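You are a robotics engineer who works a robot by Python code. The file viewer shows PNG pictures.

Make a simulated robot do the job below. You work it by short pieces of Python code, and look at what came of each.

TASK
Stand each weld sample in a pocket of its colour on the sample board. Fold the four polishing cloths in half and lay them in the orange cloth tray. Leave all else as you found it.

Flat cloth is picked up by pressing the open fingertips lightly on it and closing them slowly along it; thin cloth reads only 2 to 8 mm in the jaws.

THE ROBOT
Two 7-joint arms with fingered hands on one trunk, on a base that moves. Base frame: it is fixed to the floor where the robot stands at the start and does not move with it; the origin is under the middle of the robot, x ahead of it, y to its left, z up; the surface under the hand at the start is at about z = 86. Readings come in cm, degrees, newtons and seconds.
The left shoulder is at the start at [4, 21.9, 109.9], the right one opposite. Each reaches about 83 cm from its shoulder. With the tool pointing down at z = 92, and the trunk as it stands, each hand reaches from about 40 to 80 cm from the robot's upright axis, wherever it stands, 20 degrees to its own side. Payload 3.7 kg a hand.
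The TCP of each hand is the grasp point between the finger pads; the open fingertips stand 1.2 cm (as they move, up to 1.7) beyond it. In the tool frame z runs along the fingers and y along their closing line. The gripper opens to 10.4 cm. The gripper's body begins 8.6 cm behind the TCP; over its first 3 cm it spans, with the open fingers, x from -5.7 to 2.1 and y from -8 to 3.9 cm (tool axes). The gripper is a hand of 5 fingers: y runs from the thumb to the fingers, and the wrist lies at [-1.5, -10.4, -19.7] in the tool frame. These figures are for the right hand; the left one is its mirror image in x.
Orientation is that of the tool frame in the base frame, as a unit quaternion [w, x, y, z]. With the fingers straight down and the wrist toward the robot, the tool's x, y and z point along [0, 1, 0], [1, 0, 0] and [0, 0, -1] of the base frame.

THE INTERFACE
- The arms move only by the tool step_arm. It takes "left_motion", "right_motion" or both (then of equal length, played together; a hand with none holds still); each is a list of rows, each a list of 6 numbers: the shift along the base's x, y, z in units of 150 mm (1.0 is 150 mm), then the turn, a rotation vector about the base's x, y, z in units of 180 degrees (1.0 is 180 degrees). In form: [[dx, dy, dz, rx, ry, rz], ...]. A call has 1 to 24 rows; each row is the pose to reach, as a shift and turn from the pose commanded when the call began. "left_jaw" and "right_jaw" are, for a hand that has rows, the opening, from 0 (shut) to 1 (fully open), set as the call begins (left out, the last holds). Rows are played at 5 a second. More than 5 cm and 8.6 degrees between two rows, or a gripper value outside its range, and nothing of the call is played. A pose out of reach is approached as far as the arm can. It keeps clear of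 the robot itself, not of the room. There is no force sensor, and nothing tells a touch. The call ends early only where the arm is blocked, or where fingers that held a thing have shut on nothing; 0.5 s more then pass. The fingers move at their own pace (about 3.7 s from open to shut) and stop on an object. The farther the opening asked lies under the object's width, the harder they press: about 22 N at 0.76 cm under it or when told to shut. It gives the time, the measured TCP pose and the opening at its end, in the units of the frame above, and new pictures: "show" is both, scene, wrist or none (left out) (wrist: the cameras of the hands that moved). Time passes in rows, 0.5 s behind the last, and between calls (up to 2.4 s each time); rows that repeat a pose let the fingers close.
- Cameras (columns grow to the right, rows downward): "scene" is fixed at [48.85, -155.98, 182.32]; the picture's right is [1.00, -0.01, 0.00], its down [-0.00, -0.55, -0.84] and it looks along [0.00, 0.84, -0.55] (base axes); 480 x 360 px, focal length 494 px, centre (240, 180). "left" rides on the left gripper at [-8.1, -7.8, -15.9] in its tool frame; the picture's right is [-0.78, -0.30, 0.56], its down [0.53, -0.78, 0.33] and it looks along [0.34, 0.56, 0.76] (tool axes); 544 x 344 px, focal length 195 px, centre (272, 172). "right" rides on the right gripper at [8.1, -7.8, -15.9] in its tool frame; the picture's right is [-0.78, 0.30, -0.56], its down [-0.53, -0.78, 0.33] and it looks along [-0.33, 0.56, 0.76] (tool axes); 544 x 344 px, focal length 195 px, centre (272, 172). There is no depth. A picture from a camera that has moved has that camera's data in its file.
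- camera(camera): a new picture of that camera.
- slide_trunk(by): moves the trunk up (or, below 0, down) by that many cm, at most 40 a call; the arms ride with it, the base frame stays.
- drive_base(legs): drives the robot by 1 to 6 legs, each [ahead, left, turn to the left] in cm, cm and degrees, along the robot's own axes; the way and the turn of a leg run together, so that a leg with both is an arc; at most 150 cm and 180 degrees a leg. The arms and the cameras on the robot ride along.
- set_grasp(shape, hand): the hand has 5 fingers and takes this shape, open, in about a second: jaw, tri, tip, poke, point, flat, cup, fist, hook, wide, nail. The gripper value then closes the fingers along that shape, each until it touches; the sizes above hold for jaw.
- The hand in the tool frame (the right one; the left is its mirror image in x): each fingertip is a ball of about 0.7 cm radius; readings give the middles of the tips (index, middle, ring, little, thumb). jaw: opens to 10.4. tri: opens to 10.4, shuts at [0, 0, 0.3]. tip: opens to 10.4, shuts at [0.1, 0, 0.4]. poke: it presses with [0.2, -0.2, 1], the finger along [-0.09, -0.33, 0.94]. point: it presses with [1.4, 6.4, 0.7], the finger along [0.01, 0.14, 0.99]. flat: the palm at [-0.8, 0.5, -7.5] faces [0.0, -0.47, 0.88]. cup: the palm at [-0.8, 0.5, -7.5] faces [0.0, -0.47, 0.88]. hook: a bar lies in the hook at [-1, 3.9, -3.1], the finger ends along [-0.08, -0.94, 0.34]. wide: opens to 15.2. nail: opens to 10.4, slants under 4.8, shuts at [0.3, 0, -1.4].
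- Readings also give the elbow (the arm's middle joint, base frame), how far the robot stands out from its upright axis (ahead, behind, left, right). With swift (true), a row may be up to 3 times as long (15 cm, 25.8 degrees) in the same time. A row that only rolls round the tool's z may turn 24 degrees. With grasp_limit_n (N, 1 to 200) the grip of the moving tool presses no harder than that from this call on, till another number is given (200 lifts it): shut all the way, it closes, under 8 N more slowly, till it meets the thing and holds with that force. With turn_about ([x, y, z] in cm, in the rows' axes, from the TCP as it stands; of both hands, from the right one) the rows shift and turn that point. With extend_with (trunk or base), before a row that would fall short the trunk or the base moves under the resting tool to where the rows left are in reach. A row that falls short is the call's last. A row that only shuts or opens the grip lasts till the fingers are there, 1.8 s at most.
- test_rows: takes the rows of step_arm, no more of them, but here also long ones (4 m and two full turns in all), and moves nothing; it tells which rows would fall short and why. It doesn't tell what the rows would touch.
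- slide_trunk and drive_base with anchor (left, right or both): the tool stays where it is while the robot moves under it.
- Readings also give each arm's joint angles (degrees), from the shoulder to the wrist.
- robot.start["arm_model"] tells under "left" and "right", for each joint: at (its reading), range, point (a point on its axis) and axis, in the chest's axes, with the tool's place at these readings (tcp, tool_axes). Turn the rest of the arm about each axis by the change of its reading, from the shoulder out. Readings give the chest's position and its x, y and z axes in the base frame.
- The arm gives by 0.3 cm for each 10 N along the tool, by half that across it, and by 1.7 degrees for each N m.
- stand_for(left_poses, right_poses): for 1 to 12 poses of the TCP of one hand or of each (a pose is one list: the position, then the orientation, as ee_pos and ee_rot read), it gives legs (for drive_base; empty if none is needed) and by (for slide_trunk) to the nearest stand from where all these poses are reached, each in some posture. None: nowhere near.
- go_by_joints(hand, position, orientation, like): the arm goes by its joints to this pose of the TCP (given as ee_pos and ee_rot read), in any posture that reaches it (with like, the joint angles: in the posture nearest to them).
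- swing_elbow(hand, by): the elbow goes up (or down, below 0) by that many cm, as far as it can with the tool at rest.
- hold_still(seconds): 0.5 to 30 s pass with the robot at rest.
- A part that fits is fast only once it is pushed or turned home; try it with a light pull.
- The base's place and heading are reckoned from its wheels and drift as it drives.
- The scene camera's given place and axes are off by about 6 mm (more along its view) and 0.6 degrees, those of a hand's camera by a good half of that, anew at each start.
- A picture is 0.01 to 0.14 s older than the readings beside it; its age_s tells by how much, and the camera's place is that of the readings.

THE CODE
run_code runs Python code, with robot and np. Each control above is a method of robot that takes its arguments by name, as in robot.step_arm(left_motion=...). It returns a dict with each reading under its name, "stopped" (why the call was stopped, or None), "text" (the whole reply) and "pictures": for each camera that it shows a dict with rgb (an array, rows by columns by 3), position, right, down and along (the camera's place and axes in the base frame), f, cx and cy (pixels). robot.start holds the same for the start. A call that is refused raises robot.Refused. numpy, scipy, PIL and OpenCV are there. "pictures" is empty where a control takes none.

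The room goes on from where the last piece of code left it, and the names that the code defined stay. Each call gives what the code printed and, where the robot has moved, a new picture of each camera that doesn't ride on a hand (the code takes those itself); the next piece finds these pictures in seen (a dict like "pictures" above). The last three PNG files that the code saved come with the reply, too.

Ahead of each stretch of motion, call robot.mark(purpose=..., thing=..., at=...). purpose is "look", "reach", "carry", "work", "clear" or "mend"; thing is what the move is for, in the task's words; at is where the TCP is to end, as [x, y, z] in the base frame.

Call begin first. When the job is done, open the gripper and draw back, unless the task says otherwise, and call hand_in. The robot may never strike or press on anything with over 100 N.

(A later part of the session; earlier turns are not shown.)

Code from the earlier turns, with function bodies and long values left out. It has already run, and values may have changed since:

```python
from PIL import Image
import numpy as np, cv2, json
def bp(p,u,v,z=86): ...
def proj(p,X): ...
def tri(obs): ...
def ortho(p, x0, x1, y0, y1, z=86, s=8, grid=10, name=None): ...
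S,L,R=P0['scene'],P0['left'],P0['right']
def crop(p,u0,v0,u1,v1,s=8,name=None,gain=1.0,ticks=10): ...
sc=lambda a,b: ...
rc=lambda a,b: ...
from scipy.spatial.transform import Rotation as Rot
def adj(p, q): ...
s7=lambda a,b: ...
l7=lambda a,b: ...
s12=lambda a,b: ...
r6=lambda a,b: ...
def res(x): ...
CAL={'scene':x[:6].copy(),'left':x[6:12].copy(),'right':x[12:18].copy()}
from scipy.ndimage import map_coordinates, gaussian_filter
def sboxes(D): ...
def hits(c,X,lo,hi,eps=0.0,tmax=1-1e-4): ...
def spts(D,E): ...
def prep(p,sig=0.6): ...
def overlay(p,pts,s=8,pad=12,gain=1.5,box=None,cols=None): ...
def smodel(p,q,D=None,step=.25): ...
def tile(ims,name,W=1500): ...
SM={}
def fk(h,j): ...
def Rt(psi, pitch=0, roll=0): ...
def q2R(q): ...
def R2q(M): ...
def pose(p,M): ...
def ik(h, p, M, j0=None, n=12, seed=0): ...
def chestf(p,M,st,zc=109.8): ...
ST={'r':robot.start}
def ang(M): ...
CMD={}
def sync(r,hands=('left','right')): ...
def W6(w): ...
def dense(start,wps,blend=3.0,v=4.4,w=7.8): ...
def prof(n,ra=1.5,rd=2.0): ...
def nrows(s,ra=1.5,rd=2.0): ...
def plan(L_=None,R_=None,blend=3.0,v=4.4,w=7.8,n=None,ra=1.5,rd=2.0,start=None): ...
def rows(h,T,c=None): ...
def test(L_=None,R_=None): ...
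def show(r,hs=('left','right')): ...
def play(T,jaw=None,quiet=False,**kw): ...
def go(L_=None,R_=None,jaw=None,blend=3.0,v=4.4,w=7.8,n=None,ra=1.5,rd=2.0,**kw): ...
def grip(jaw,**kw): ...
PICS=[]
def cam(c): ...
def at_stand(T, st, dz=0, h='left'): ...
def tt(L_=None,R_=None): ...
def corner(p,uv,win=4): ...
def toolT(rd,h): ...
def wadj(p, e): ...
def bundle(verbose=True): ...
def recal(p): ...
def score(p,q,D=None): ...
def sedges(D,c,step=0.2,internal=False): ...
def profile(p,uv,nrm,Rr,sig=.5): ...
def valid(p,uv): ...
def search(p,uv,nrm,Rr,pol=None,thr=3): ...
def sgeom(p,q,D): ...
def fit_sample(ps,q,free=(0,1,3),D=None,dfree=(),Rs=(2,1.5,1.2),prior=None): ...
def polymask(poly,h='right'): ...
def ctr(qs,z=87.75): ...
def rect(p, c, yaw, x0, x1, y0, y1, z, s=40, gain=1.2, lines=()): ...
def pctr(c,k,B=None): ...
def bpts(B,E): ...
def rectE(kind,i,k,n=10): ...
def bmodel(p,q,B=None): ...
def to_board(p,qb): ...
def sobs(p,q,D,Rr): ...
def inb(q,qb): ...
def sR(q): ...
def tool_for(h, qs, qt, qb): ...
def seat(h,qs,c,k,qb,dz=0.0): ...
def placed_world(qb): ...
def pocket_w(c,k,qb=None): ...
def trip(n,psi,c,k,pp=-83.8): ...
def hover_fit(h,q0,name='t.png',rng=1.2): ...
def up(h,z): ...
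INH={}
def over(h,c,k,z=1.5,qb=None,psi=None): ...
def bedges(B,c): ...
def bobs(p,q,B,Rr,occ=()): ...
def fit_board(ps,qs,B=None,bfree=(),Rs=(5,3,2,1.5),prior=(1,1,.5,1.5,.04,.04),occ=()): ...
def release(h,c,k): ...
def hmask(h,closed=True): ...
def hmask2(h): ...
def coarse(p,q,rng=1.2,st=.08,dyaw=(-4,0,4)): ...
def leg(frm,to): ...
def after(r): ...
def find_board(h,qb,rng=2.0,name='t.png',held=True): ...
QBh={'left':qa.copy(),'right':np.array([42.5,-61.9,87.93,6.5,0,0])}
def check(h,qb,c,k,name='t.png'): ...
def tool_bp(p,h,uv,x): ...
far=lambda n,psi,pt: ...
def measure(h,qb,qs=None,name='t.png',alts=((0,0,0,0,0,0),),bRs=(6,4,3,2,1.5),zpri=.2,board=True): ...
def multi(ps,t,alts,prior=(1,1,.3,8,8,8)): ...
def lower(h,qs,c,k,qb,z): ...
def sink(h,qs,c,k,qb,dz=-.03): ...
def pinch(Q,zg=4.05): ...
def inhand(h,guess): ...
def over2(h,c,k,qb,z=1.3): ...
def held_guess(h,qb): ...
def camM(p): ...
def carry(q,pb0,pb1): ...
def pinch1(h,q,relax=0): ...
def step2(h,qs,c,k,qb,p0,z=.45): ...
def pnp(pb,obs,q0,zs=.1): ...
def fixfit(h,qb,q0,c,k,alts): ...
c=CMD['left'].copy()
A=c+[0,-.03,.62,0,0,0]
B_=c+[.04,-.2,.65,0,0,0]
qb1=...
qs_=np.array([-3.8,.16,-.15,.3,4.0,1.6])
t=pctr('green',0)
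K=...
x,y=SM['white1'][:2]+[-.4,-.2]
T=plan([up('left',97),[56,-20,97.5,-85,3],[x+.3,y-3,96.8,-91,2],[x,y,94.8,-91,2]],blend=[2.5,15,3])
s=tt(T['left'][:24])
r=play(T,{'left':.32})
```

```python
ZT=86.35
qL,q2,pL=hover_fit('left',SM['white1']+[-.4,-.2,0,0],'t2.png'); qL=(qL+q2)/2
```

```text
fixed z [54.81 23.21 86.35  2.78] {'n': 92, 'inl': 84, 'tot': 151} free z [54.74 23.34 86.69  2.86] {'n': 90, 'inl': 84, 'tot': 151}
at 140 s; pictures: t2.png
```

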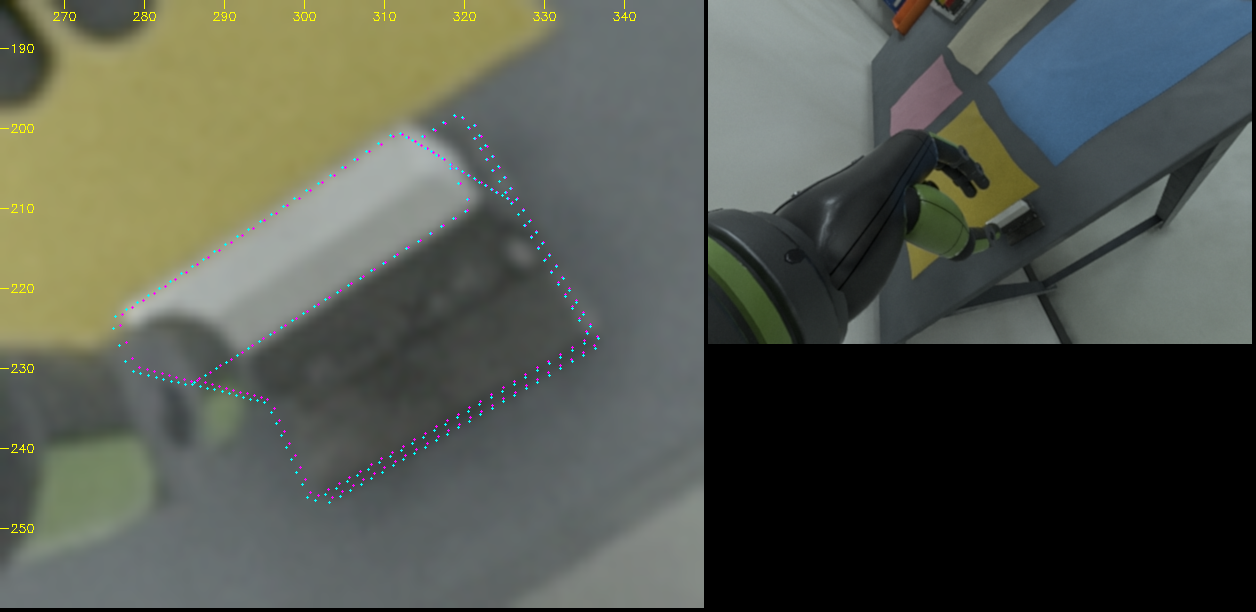

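```python
pinch1('left',qL,relax=0)
INH['left'][2]+=.15
o=over2('left','white',1,QBh['left'],1.4);print(o.round(2));c=CMD['left']
T=plan([[c[0],c[1],96.8,c[3],2],[58,-25,98,-85,2],[o[0]+1.5,o[1]+2,98,o[3],o[4],o[5]],o],blend=[3,15,2.5],v=4.8);s=tt(T['left'][-24:]);print(len(T['left']),s);assert 'every' in s
robot.mark(purpose='carry',thing='white weld sample',at=[float(o[0]),float(o[1]),91.1])
r=play(T)
```

```text
left pos [54.76, 23.32, 90.53] ang [-87.4   2.2   0.2] cmd [ 54.76  23.24  90.57 -87.03   2.     0.  ] w 0.47 j [104.0, 128.3, -107.8, 67.2, 120.7, -95.9, -113.4] elb [30.3, 20.59, 114.99]
t 144.3 stopped None chest [14.16, -26.47, 119.93] base [14.08, -26.64, -34.6]
left gripped [54.83 23.63 86.51  3.74  1.95 -3.63] {'n': 76, 'inl': 66, 'tot': 151} in hand [ 0.07 -0.46  4.  ] tips [[-0.77, 0.93, 0.41], [0.94, 0.88, 0.33], [0.07, -0.87, 0.16]] gap 1.78
[ 0.07 -0.46  4.  ]
[ 46.96 -75.74  93.5  -84.63   4.2   -3.42]
25 every row is in reach
left pos [46.98, -75.68, 93.5] ang [-84.9   4.4  -3.5] cmd [ 46.96 -75.74  93.5  -84.63   4.2   -3.42] w 0.43 j [82.3, -9.3, -93.5, 54.5, 75.4, -42.9, 19.7] elb [51.1, -34.11, 115.78]
t 151.5 stopped None chest [14.21, -27.06, 120.03] base [14.08, -26.64, -34.6]
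at 152 s; pictures: scene, g.png
```

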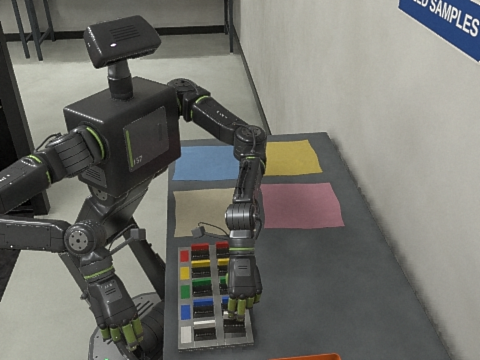

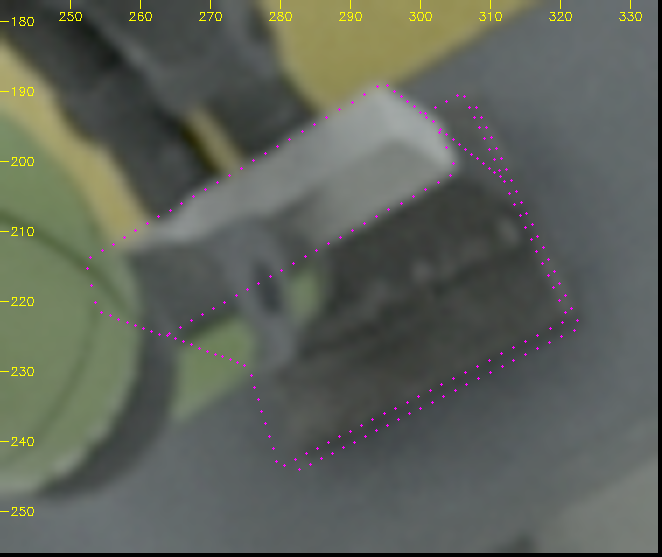

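```python
qb1,q1,q2,p=measure('left',QBh['left'],zpri=.08);print(pctr('white',1))
```

```text
guess [  3.46 -13.93   1.69  -0.42   0.28   0.29]
board [ 41.79 -62.13  87.5    6.45  -0.51  -0.18] {'n': 124, 'inl': 100, 'tot': 720, 'rms': 0.36}
hand cam
   96 [  3.4  -14.16   1.46  -1.7   -1.46   2.16]
   91 [  3.38 -14.13   1.59  -1.9   -1.91   1.84]
   90 [  3.4  -14.14   1.51  -1.65  -1.61   1.99]
both
   207 [  3.36 -14.12   1.61  -2.32  -1.96   2.33]
   206 [  3.35 -14.12   1.6   -2.29  -1.97   2.37]
   205 [  3.35 -14.12   1.61  -2.29  -1.98   2.37]
[  3.60690776 -14.           0.        ]
at 152 s; pictures: t.png
```

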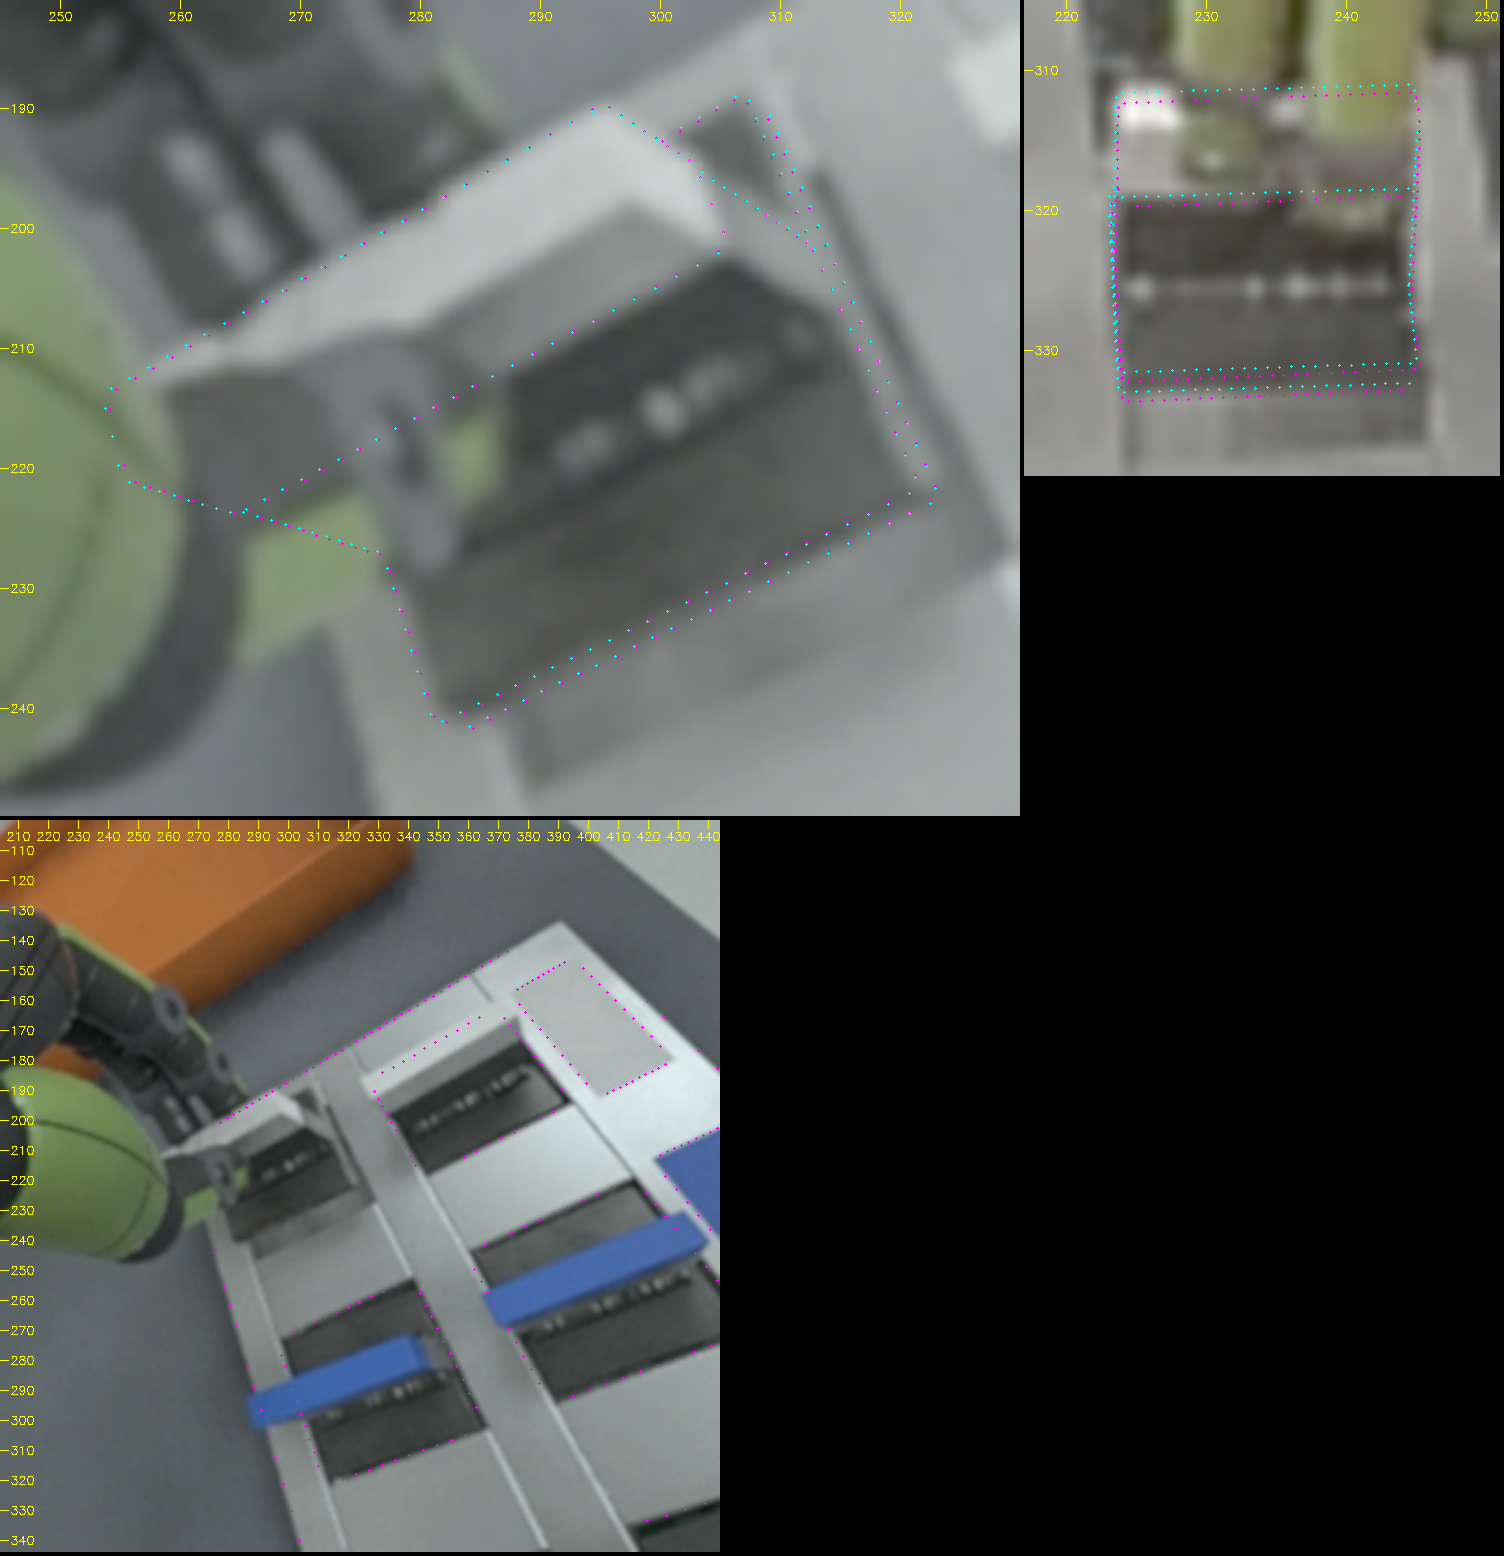

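```python
qs_=np.array([3.37,-14.13,1.55,-2.1,-1.8,2.2]); pb0=to_board(p,qb1)
r=lower('left',qs_,'white',1,qb1,.42);print(r['left_fingertips'])
qb1,qq,pb=fixfit('left',qb1,qs_,'white',1,lambda pb:carry(qs_,pb0,pb));print(qb1.round(2))
```

```text
left pos [47.02, -75.69, 92.38] ang [-82.8   2.5  -1.2] cmd [ 47.03 -75.74  92.37 -82.67   2.44  -1.21] w 0.43 j [81.6, -11.4, -93.7, 52.7, 71.3, -45.6, 23.0] elb [50.2, -34.92, 115.31]
t 152.4 stopped None chest [14.19, -27.07, 119.85] base [14.08, -26.64, -34.6]
[[-0.93, 0.87, 0.42], [0.94, 0.88, 0.33], [2.54, -0.42, -6.59], [3.66, -0.45, -7.07], [0.0, -0.87, 0.33]]
start [  3.63 -13.98   0.41   0.13   0.26  -0.03] pocket [  3.61 -14.     0.  ]
   76 [  3.65 -13.67   0.41   0.45   4.89  -0.26]
   73 [  3.64 -13.64   0.41   0.25   5.45  -0.23]
   69 [  3.66 -13.82   0.41   0.29   2.73  -0.5 ]
   69 [  3.65 -13.63   0.41   0.17   5.53  -0.32]
[ 41.75 -62.14  87.49   6.47  -0.54  -0.24]
at 152 s; pictures: scene, t.png
```

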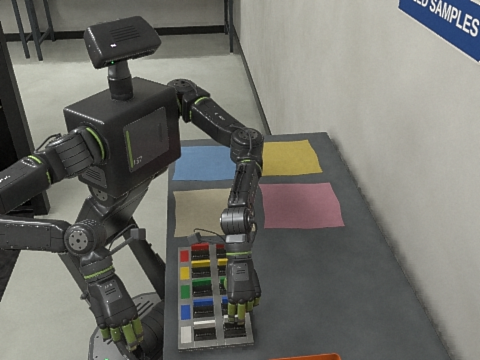

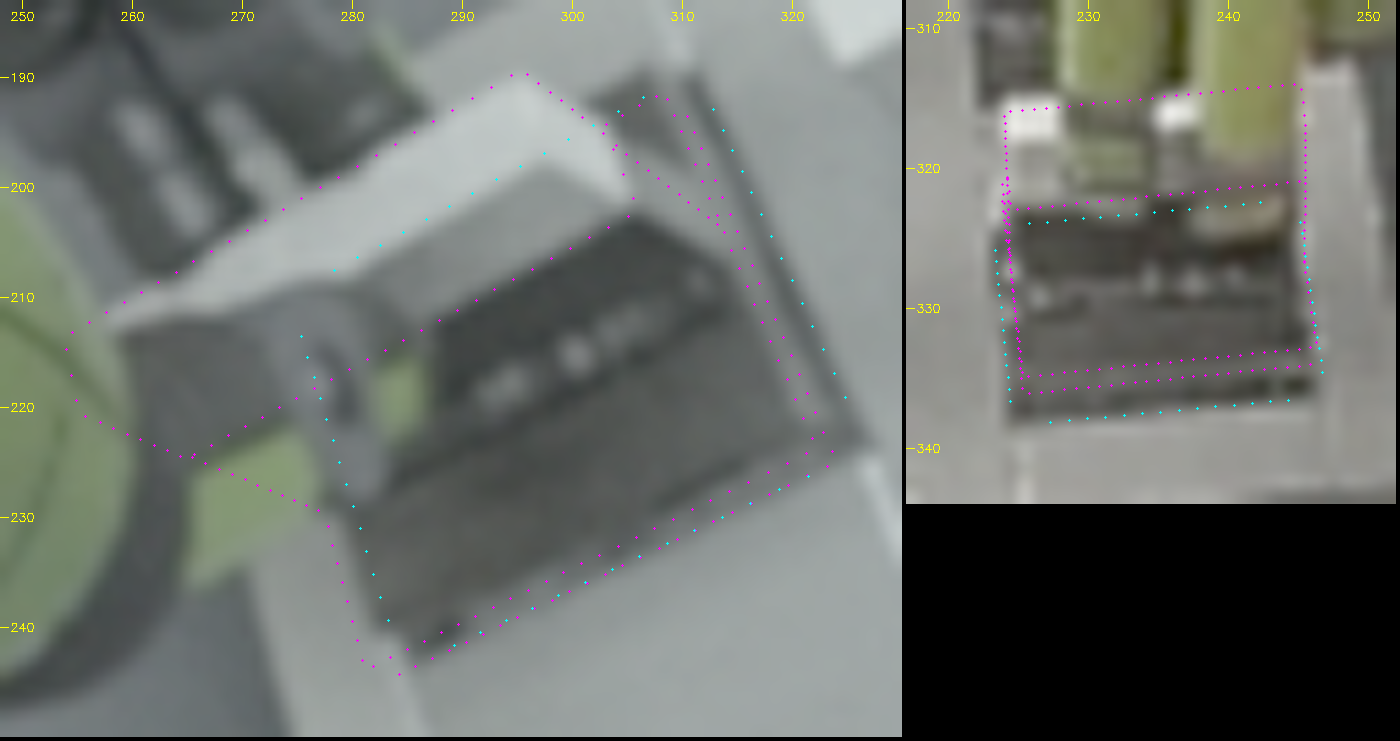

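```python
r=sink('left',[3.62,-14.0,.41,.1,.2,0],'white',1,qb1,dz=0)
check('left',qb1,'white',1);
```

```text
left pos [47.01, -75.7, 91.21] ang [-82.8   2.5  -1.1] cmd [ 47.03 -75.74  91.16 -82.77   2.54  -1.21] w 0.4 j [80.4, -11.8, -94.1, 51.7, 70.6, -44.6, 22.7] elb [49.99, -34.89, 114.69]
t 153.8 stopped None chest [14.17, -27.05, 119.85] base [14.08, -26.64, -34.6]
seated at [  3.54 -13.95  -0.76  -0.6    0.84   0.73] pocket [  3.61 -14.    -0.8 ] {'n': 99, 'inl': 93, 'tot': 152}
at 154 s; pictures: scene, t.png
```

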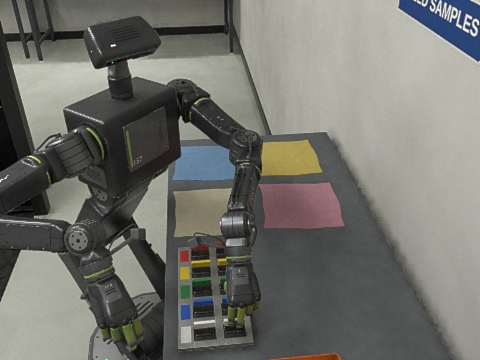

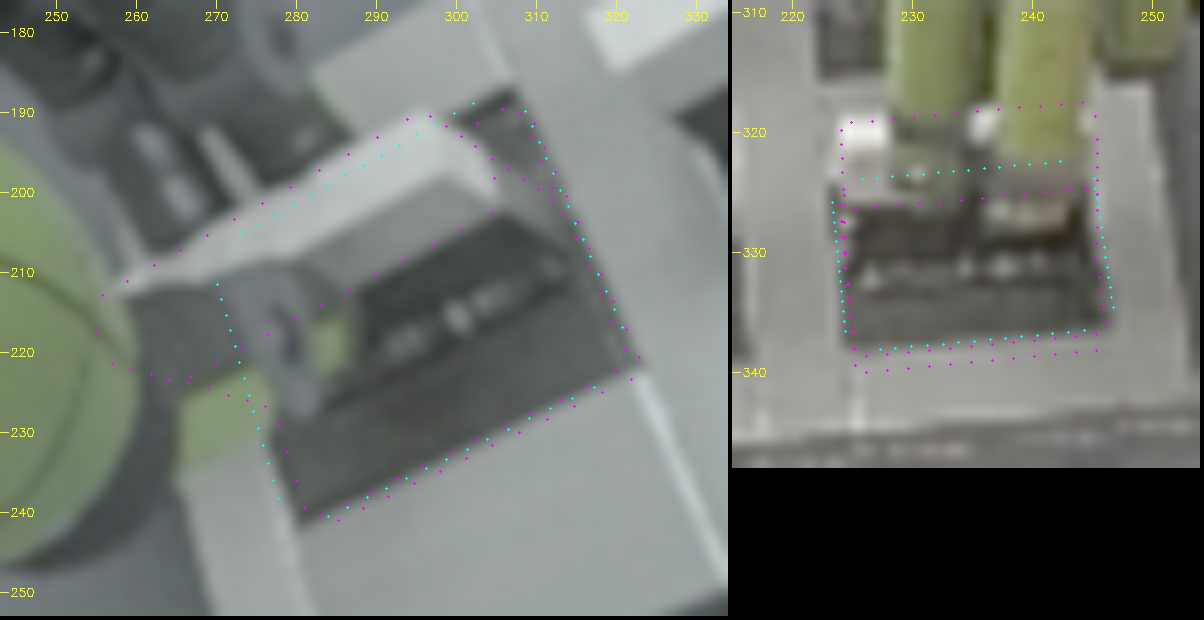

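```python
def pair(c,z,psi,sep=20,pitch=0):
    u=np.array([-np.sin(np.radians(psi)),np.cos(np.radians(psi))])*sep/2
    return [c[0]+u[0],c[1]+u[1],z,psi,pitch,0],[c[0]-u[0],c[1]-u[1],z,psi,pitch,0]
def pairs(K):
    P_=[pair(*k) for k in K]; return [p[0] for p in P_],[p[1] for p in P_]
TC=np.array([54.8,-97.7]);TU=np.array([-np.sin(np.radians(6)),np.cos(np.radians(6))])
def seq(pick_st,cc,psi,tray_st,sep=20):
    A=pairs([(cc,97,psi,sep),(cc,87.3,psi,sep,1),(cc,106,psi,sep,1)])
    B=pairs([(TC-TU*8,106,-84,sep,5),(TC-TU*8,98,-84,sep,5),(TC,92,-84,sep,10),(TC+TU*5,88.3,-84,sep,10),(TC+TU*6,100,-84,sep,10)])
    return [[up(h,98)]+at_stand(A[i],pick_st)+at_stand(B[i],tray_st) for i,h in enumerate(('left','right'))]
for sep in(20,22):
  for ps_,cc,psi in[((8,-24,2),(67.7,-22.15),1.8),((-16,-31.8,6.8),(38.8,-25.3),6.8),((0,-4,6),(64.5,8.6),6)]:
    for ts in[(14,-68,-45),(10,-66,-38)]:
        Lr,Rr=seq(ps_,cc,psi,ts,sep); Rr[0]=list(CMD['right']); print(sep,ps_,ts,tt(Lr,Rr)[:420])
```

```text
20 (8, -24, 2) (14, -68, -45) every row is in reach
20 (8, -24, 2) (10, -66, -38) every row is in reach
20 (-16, -31.8, 6.8) (14, -68, -45) every row is in reach
20 (-16, -31.8, 6.8) (10, -66, -38) every row is in reach
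20 (0, -4, 6) (14, -68, -45) every row is in reach
20 (0, -4, 6) (10, -66, -38) every row is in reach
22 (8, -24, 2) (14, -68, -45) every row is in reach
22 (8, -24, 2) (10, -66, -38) every row is in reach
22 (-16, -31.8, 6.8) (14, -68, -45) every row is in reach
22 (-16, -31.8, 6.8) (10, -66, -38) every row is in reach
22 (0, -4, 6) (14, -68, -45) every row is in reach
22 (0, -4, 6) (10, -66, -38) every row is in reach
at 154 s; pictures: scene
```

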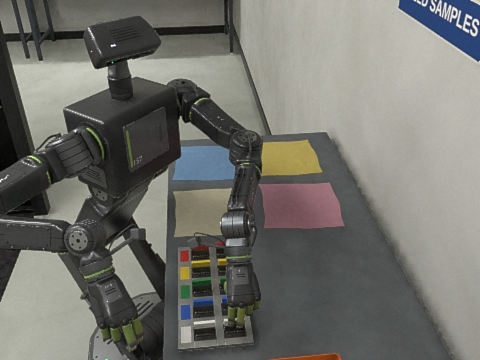

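```python
def rel_to(T,st_from,st_to):
    # world poses that will become T once the base has gone from st_from to st_to
    out=[]
    for t in T:
        t=W6(t);d=Rot.from_euler('z',st_from[2]-st_to[2],degrees=True).apply([t[0]-st_to[0],t[1]-st_to[1],0])
        out.append([st_from[0]+d[0],st_from[1]+d[1],t[2],t[3]+st_from[2]-st_to[2],t[4],t[5]])
    return out
CL=dict(pink=((67.7,-22.15),1.8),beige=((38.8,-25.3),6.8),yellow=((64.5,8.6),6.0),blue=((35.5,5.5),2.5))
STD=dict(pink=(9,-24,1.8))
b0=ST['r']['robot x, y, heading'];l,r_=rel_to(pair(CL['pink'][0],99,1.8),b0,STD['pink'])
T=plan([up('left',97),l],[r_],blend=3);s=tt(T['left'],T['right']);print(len(T['left']),s);assert 'every' in s
release('left','white',1)
robot.mark(purpose='reach',thing='pink polishing cloth',at=[67.4,-12.2,87.3])
r=play(T)
for h in('left','right'): r=robot.set_grasp(shape='jaw',hand=h)
r=robot.drive_base(legs=[leg(b0,STD['pink'])]);after(r)
```

```text
11 every row is in reach
left pos [68.1, -51.69, 98.99] ang [-34.6  -0.   -0.3] cmd [ 68.1  -51.75  99.   -34.6    0.     0.  ] w 2.81 j [91.5, 30.7, -93.8, 92.7, 56.9, -70.7, 68.9] elb [61.42, -15.0, 120.49]
right pos [56.75, -68.17, 98.92] ang [-34.7  -0.1   0.2] cmd [ 56.75 -68.22  99.   -34.6    0.     0.  ] w 3.06 j [105.5, 27.7, -113.9, 92.7, -114.2, 58.8, -103.8] elb [20.71, -73.7, 126.8]
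t 158.7 stopped None chest [14.5, -26.85, 119.82] base [14.08, -26.64, -34.6]
left pos [67.34, -12.61, 99.03] ang [ 1.3 -0.1  0.2] cmd [ 67.34 -12.61  99.03   1.3   -0.08   0.24] w 9.72 j [91.6, 30.5, -93.9, 92.7, 56.9, -71.1, 68.8] elb [40.51, 13.11, 120.49]
right pos [67.89, -32.64, 99.04] ang [1.3 0.  0.2] cmd [ 67.89 -32.64  99.04   1.3    0.     0.16] w 9.79 j [105.6, 27.8, -113.8, 92.7, -114.1, 58.8, -104.0] elb [41.9, -58.29, 126.89]
t 163.1 stopped None chest [9.39, -23.95, 119.83] base [9.01, -24.11, 1.6]
[-43.6, 3.6] [66.0, 32.0, 43.0, 43.0]
at 163 s; pictures: scene
```

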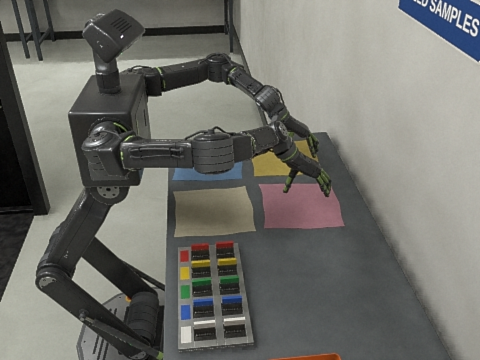

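```python
ps=cam('scene');crop(ps,170,225,265,358,7,'c1.png',1.4)
pl,pr=cam('left'),cam('right')
tile([pl['rgb'],pr['rgb']]+[rect(p,CL['pink'][0],1.8,-17,17,-17,17,86.4,20) for p in(pl,pr)],'t.png',W=1400)
```

```text
at 164 s; pictures: c1.png, t.png
```

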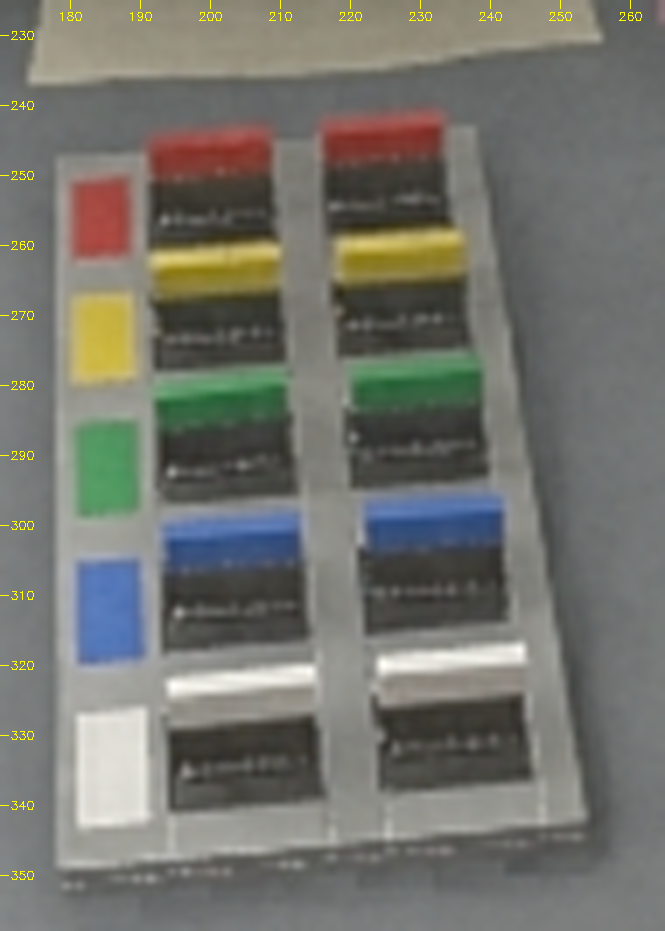

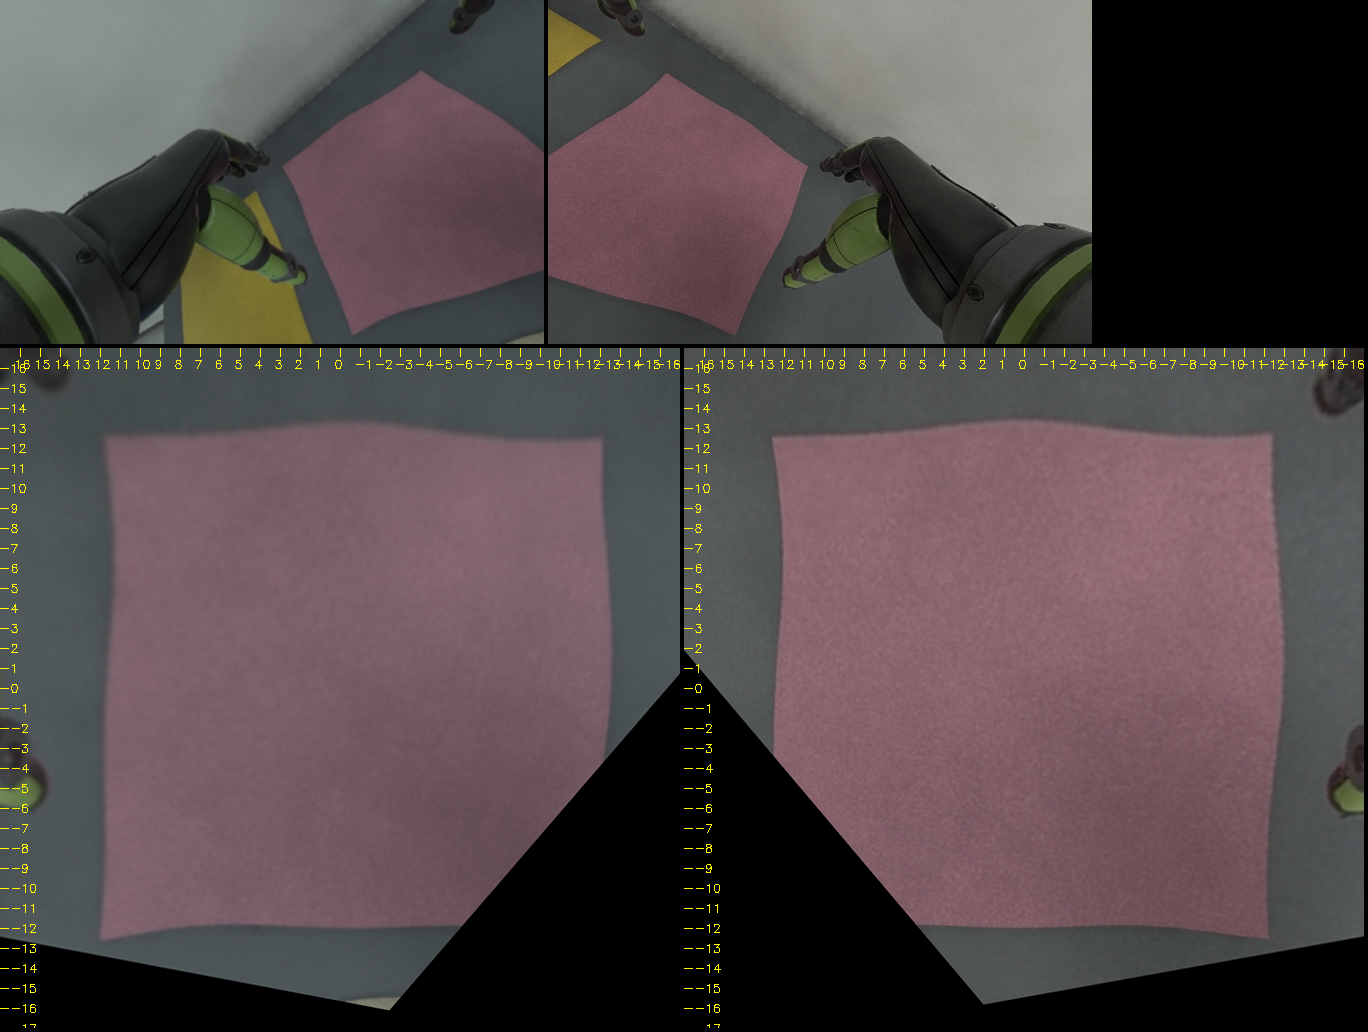

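```python
def cloth_fit(p,c,psi,side,z=86.4,s=10):
    im=rect(p,c,psi,-18,18,-18,18,z,s,gain=1.0).astype(float); n=im.shape[0]
    ch=im/(im.sum(-1,keepdims=True)+1e-6); j=int((18-side*4)*s); ref=np.median(ch[n//2-30:n//2+30,j-20:j+20].reshape(-1,3),0)
    lum=im.mean(-1); L0=np.median(lum[n//2-30:n//2+30,j-20:j+20])
    def edge(prof_,lm):
        # from the inside outward: strongest change between 10 and 15 cm
        f=gaussian_filter(np.c_[prof_*400,lm/L0*40],(1.5,0)); g=np.linalg.norm(f[2:]-f[:-2],axis=1); k=np.arange(len(g))+1.5
        g[(k<10*s)|(k>15*s)]=0; return k[g.argmax()]/s
    m=n//2; out={}
    sl=slice(m-8,m+8); pr_=ch[sl].mean(0);lm=lum[sl].mean(0)
    ye=side*edge(pr_[m-1::-1] if side>0 else pr_[m:],lm[m-1::-1] if side>0 else lm[m:])
    res_=[]
    for ins in(1.0,2.4,4.0):
        y=ye-side*ins; j=int((18-y)*s); pr_=ch[:,j-3:j+3].mean(1);lm=lum[:,j-3:j+3].mean(1)
        res_.append((edge(pr_[m-1::-1],lm[m-1::-1]),-edge(pr_[m:],lm[m:])))
    res_=np.array(res_); x=res_.mean(); y=ye-side*2.4
    w=np.array(c)+Rot.from_euler('z',psi,degrees=True).apply([x,y,0])[:2]
    print('side',side,'edge',round(ye,2),'far/near',res_.round(2).tolist(),'len',(res_[:,0]-res_[:,1]).round(2),'grip',w.round(2)); return w
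c_,psi=CL['pink'];gl=cloth_fit(pl,c_,psi,1);gr=cloth_fit(pr,c_,psi,-1)
def press(gl,gr,psi,zl,zr,jaw=.48):
    T=plan([[gl[0],gl[1],92,psi,1],[gl[0],gl[1],zl+.8,psi,1]],[[gr[0],gr[1],92,psi,1],[gr[0],gr[1],zr+.8,psi,1]],blend=2,n=9)
    for h in T: T[h]=np.vstack([T[h]]+[T[h][-1]-[0,0,d,0,0,0] for d in(.35,.62,.8)])
    r=play(T,{'left':jaw,'right':jaw},grasp_limit_n=200)
    for h in T: print(h,'dz',round(r[h+'_ee_pos'][2]-CMD[h][2],2),r[h+'_fingertips'])
    return r
r=press(gl,gr,psi,87.35,87.35)
pl,pr=cam('left'),cam('right');tile([crop(pl,200,130,380,300,4,gain=1.5),crop(pr,164,130,344,300,4,gain=1.5)],'t.png')
```

```text
side 1 edge 11.75 far/near [[12.65, -13.65], [12.75, -13.95], [12.75, -14.25]] len [26.3 26.7 27. ] grip [ 66.79 -12.82]
side -1 edge -12.95 far/near [[12.75, -13.35], [12.65, -13.65], [12.65, -13.95]] len [26.1 26.3 26.6] grip [ 67.55 -32.71]
left pos [66.81, -12.8, 87.38] ang [1.6 1.  0.1] cmd [ 66.79 -12.82  87.35   1.8    1.     0.  ] w 4.93 j [79.7, 29.0, -98.9, 89.9, 42.4, -62.7, 77.1] elb [40.31, 12.29, 114.4]
right pos [67.6, -32.71, 87.42] ang [1.8 0.7 0.1] cmd [ 67.55 -32.71  87.35   1.8    1.     0.  ] w 5.0 j [92.6, 25.6, -117.9, 89.3, -130.4, 52.1, -93.9] elb [43.2, -57.2, 120.32]
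t 168.2 stopped None chest [9.38, -23.98, 119.82] base [9.01, -24.1, 1.6]
left dz 0.03 [[-0.52, 3.18, 0.41], [1.17, 3.16, 0.39], [2.76, 3.26, 0.02], [4.16, 3.46, -1.2], [-0.01, -3.24, 0.34]]
right dz 0.07 [[0.59, 3.22, 0.34], [-1.17, 3.22, 0.48], [-2.69, 3.33, 0.16], [-4.19, 3.5, -1.29], [0.0, -3.26, 0.33]]
at 168 s; pictures: scene, t.png
```

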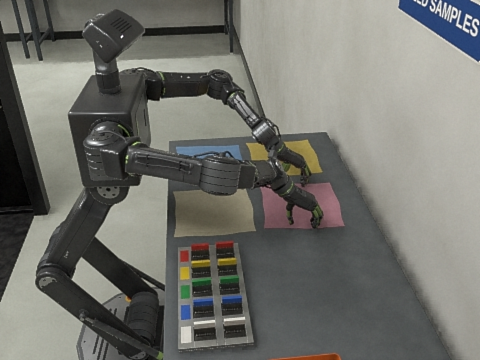

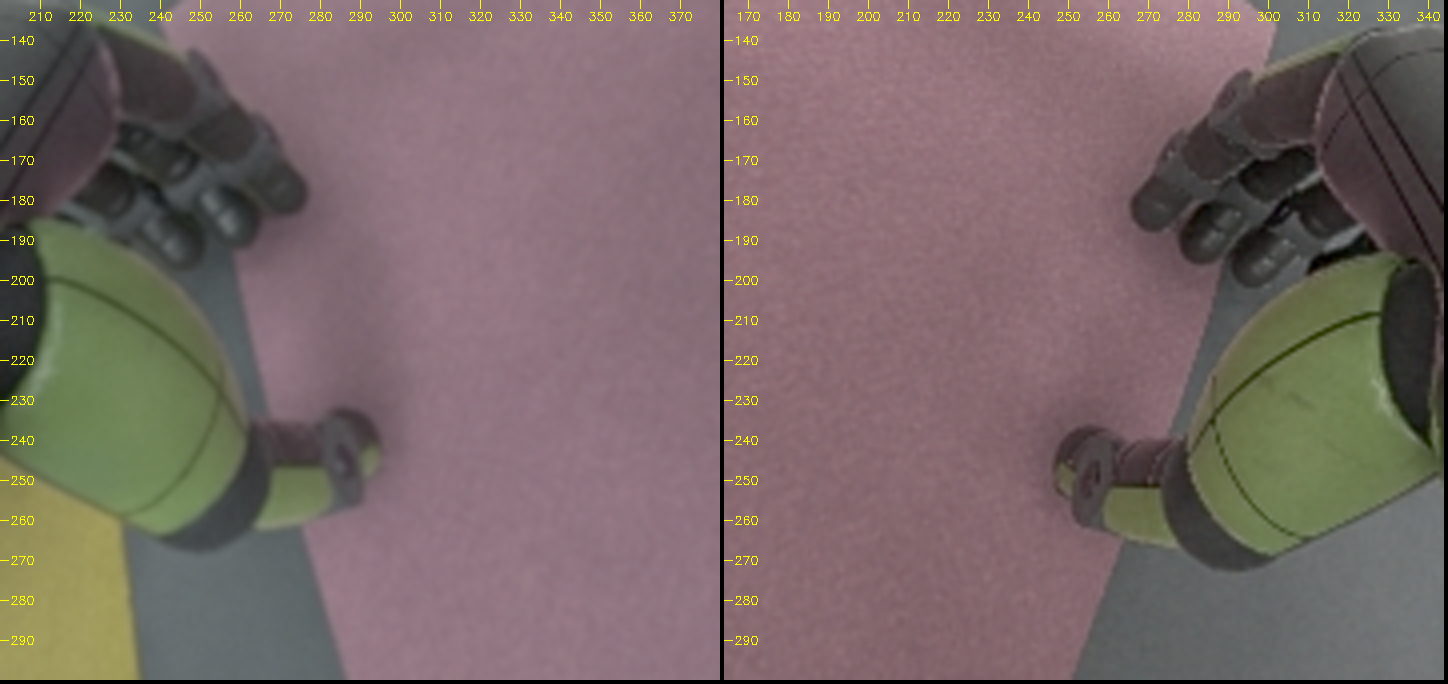

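```python
def cloth_fit(p,c,psi,side,z=86.4,s=10,inset=2.4):
    im=rect(p,c,psi,-18,18,-18,18,z,s,gain=1.0).astype(float); n=im.shape[0]
    wp=dict(p);wp['rgb']=np.full_like(p['rgb'],255); ok=rect(wp,c,psi,-18,18,-18,18,z,s,gain=1.0).min(-1)>250
    ok=cv2.erode(ok.astype(np.uint8),np.ones((9,9),np.uint8))>0
    ch=im/(im.sum(-1,keepdims=True)+1e-6); lum=im.mean(-1); L0=np.median(lum[n//2-30:n//2+30,n//2-30:n//2+30]); F=np.dstack([ch*400,lum/L0*40])
    def edge(f,v):
        f=gaussian_filter(f,(1.2,0)); g=np.linalg.norm(f[2:]-f[:-2],axis=1); k=np.arange(len(g))+1.5
        g[(k<10.5*s)|(k>14.5*s)|~v[1:-1]]=0; return k[g.argmax()]/s if g.max()>2 else np.nan
    m=n//2; sl=slice(m-8,m+8); f=F[sl].mean(0);v=ok[sl].all(0)
    ye=side*(edge(f[m-1::-1],v[m-1::-1]) if side>0 else edge(f[m:],v[m:])); res_=[]
    for ins in(1.0,2.4,4.0):
        j=int((18-(ye-side*ins))*s); f=F[:,j-3:j+3].mean(1);v=ok[:,j-3:j+3].all(1)
        res_.append((edge(f[m-1::-1],v[m-1::-1]),-edge(f[m:],v[m:])))
    res_=np.array(res_); x=res_.mean(); y=ye-side*inset
    w=np.array(c)+Rot.from_euler('z',psi,degrees=True).apply([x,y,0])[:2]
    print('side',side,'edge',round(ye,2),'far/near',res_.round(2).tolist(),'len',(res_[:,0]-res_[:,1]).round(2),'grip',w.round(2)); return w
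pl0,pr0=PICS[-4],PICS[-3];print(pl0['name'],pl0['rd']['time'])
gl=cloth_fit(pl0,c_,psi,1);gr=cloth_fit(pr0,c_,psi,-1)
Image.fromarray(np.hstack([rect(p,c_,psi,-17,17,-17,17,86.4,20) for p in(pl,pr)])).save('t.png')
```

```text
left 163.1
side 1 edge 11.75 far/near [[12.75, -12.45], [12.75, -12.25], [12.75, -11.95]] len [25.2 25.  24.7] grip [ 67.67 -12.8 ]
side -1 edge -12.95 far/near [[12.75, -12.55], [12.65, -12.35], [12.65, -12.15]] len [25.3 25.  24.8] grip [ 68.2  -32.69]
at 168 s; pictures: t.png
```

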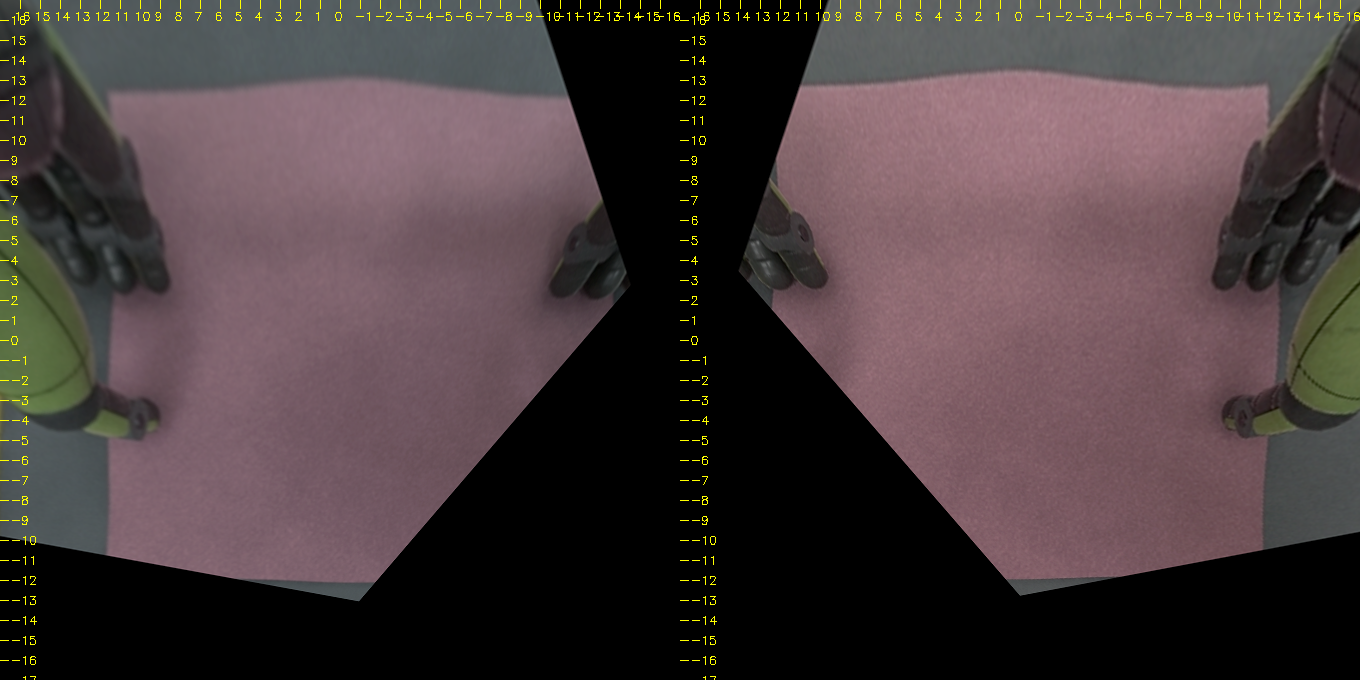

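```python
gl=np.array([67.47,-13.15]);gr=np.array([68.17,-32.35])
def hop(h,g,z):
    c=CMD[h];t=c.copy();t[:2]=g;t[2]=z
    return np.array([c+[0,0,.45,0,0,0],np.r_[(c[:2]+t[:2]*3)/4,c[2]+.55,c[3:]],t+[0,0,.55,0,0,0],t+[0,0,.2,0,0,0],t])
r=play({'left':hop('left',gl,87.15),'right':hop('right',gr,87.15)})
for h in('left','right'): print(h,'dz',round(r[h+'_ee_pos'][2]-CMD[h][2],2),r[h+'_fingertips'])
```

```text
left pos [67.47, -13.21, 87.19] ang [ 1.6  1.1 -0. ] cmd [ 67.47 -13.15  87.15   1.8    1.     0.  ] w 4.93 j [79.3, 27.6, -98.5, 87.7, 42.6, -62.1, 76.3] elb [40.61, 11.59, 114.2]
right pos [68.24, -32.33, 87.41] ang [1.8 0.7 0.2] cmd [ 68.17 -32.35  87.15   1.8    1.     0.  ] w 5.04 j [92.2, 24.5, -117.6, 87.1, -129.3, 51.6, -95.1] elb [43.42, -56.59, 120.09]
t 169.7 stopped None chest [9.34, -23.98, 119.82] base [9.0, -24.1, 1.6]
left dz 0.04 [[-0.52, 3.18, 0.41], [1.17, 3.16, 0.39], [2.76, 3.26, 0.02], [4.16, 3.46, -1.2], [-0.01, -3.24, 0.34]]
right dz 0.26 [[0.59, 3.22, 0.34], [-1.17, 3.22, 0.48], [-2.69, 3.33, 0.16], [-4.19, 3.5, -1.29], [0.02, -3.43, 0.3]]
at 170 s; pictures: scene
```

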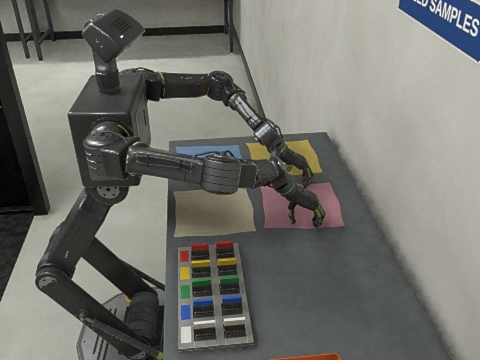

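```python
c=CMD['left'];r=play({'left':np.array([c-[0,0,.18,0,0,0],c-[0,0,.3,0,0,0]])})
for h in('left','right'): print(h,'dz',round(r[h+'_ee_pos'][2]-CMD[h][2],2),r[h+'_fingertips'])
```

```text
left pos [67.5, -13.2, 87.14] ang [ 1.6  1.  -0. ] cmd [ 67.47 -13.15  86.85   1.8    1.     0.  ] w 5.04 j [79.1, 27.5, -98.5, 87.3, 42.7, -62.0, 76.1] elb [40.62, 11.61, 114.11]
t 170.4 stopped None chest [9.26, -23.98, 119.82] base [9.0, -24.1, 1.6]
left dz 0.29 [[-0.52, 3.18, 0.41], [1.02, 3.21, 0.26], [2.76, 3.26, 0.02], [4.16, 3.46, -1.2], [-0.01, -3.24, 0.34]]
right dz 0.25 [[0.59, 3.22, 0.34], [-1.17, 3.22, 0.48], [-2.69, 3.33, 0.16], [-4.19, 3.5, -1.29], [0.04, -3.27, 0.39]]
at 170 s; pictures: scene
```

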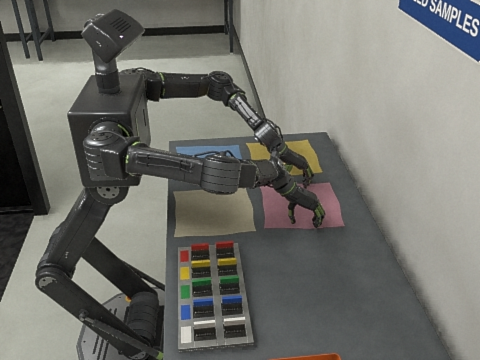

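```python
robot.mark(purpose='work',thing='pink polishing cloth: pinch the middle line and lift it to fold in half',at=[67.5,-13.2,106])
def shut():
    r=play({h:np.array([CMD[h]]*2) for h in('left','right')},{'left':0,'right':0})
    for h in('left','right'): print(h,'dz',round(r[h+'_ee_pos'][2]-CMD[h][2],2),r[h+'_fingertips'])
    return r
r=shut()
pl,pr=cam('left'),cam('right');ps=cam('scene');tile([crop(pl,180,60,460,344,2,gain=1.5,ticks=20),crop(pr,84,60,364,344,2,gain=1.5,ticks=20),crop(ps,250,150,360,245,6,gain=1.3)],'t.png',W=1200)
```

```text
left pos [67.53, -13.39, 87.17] ang [ 1.6  1.2 -0.3] cmd [ 67.47 -13.15  86.85   1.8    1.     0.  ] w 0.0 j [79.1, 27.5, -98.4, 87.4, 42.4, -61.9, 76.3] elb [40.62, 11.61, 114.11]
right pos [68.25, -32.33, 87.4] ang [1.8 0.9 0.2] cmd [ 68.17 -32.35  87.15   1.8    1.     0.  ] w 0.0 j [92.1, 24.4, -117.5, 87.0, -129.7, 51.5, -94.8] elb [43.42, -56.6, 120.0]
t 173.3 stopped None chest [9.28, -24.02, 119.82] base [9.0, -24.11, 1.6]
left dz 0.32 [[-0.53, 0.2, 0.36], [0.95, 0.04, 0.28], [2.74, 0.0, 0.08], [4.32, 0.22, -1.16], [0.04, -1.05, 0.11]]
right dz 0.25 [[0.5, -0.12, 0.16], [-0.83, -0.29, 0.2], [-2.71, -0.12, 0.06], [-4.29, 0.2, -1.22], [0.08, -1.33, 0.21]]
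at 173 s; pictures: scene, t.png
```

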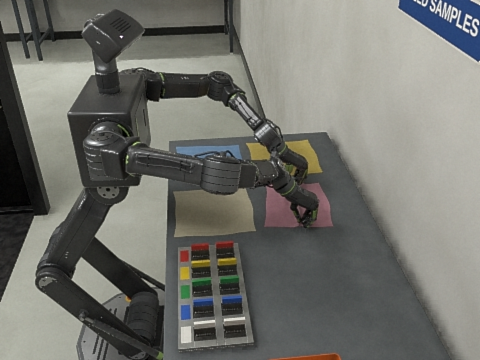

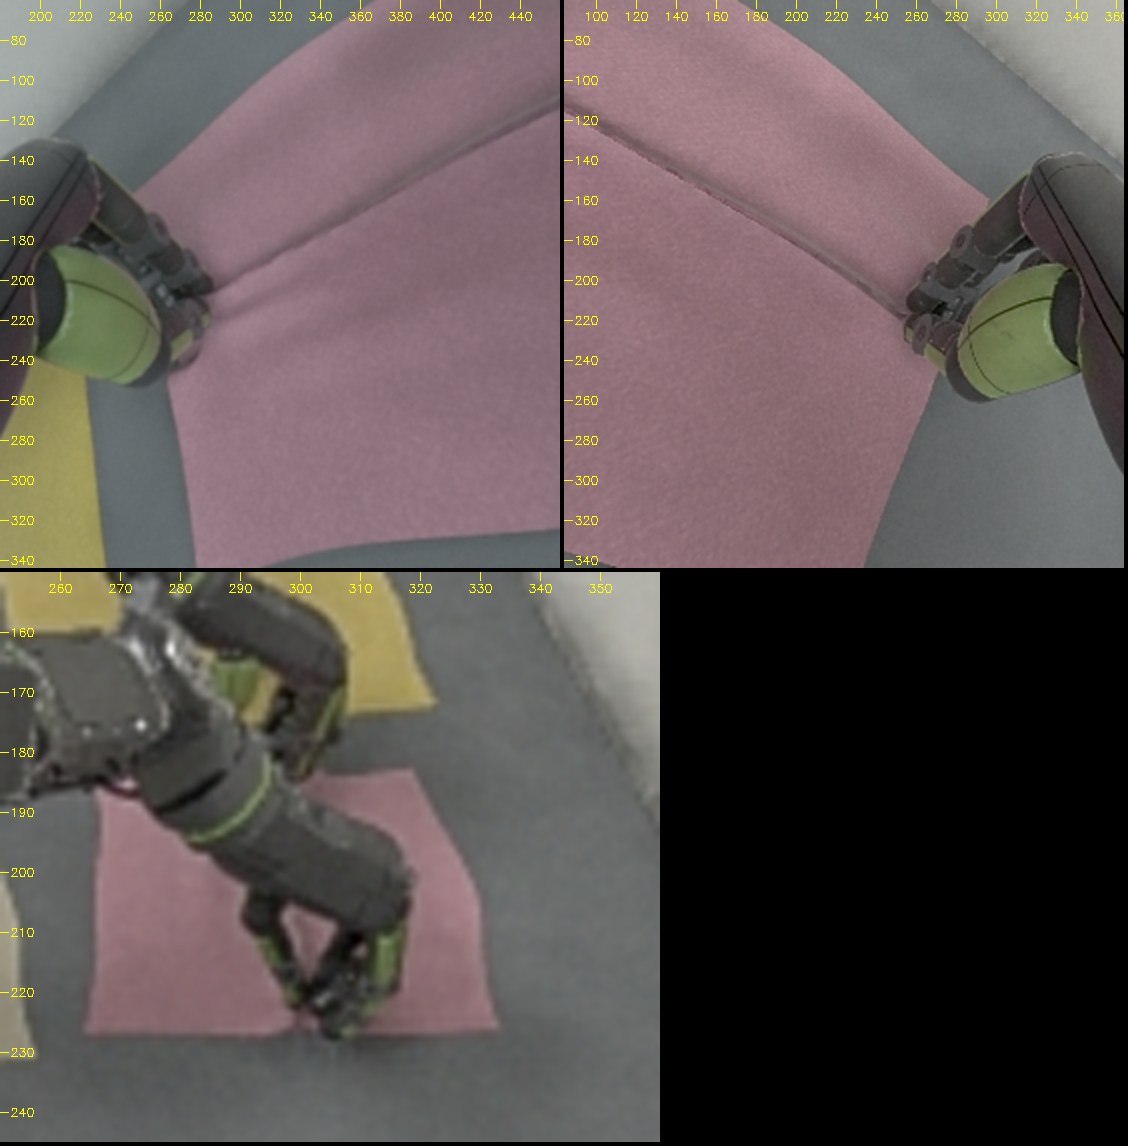

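```python
Image.fromarray(np.hstack([rect(p,c_,psi,-15,15,-15,15,86.4,22) for p in(pl,pr)])).save('t.png')
S0=adj(S,CAL['scene'])
Image.fromarray(np.hstack([rect(p,c_,psi,-15,15,-15,15,86.35,20) for p in(S0,ps)])).save('c1.png')
```

```text
at 173 s; pictures: t.png, c1.png
```

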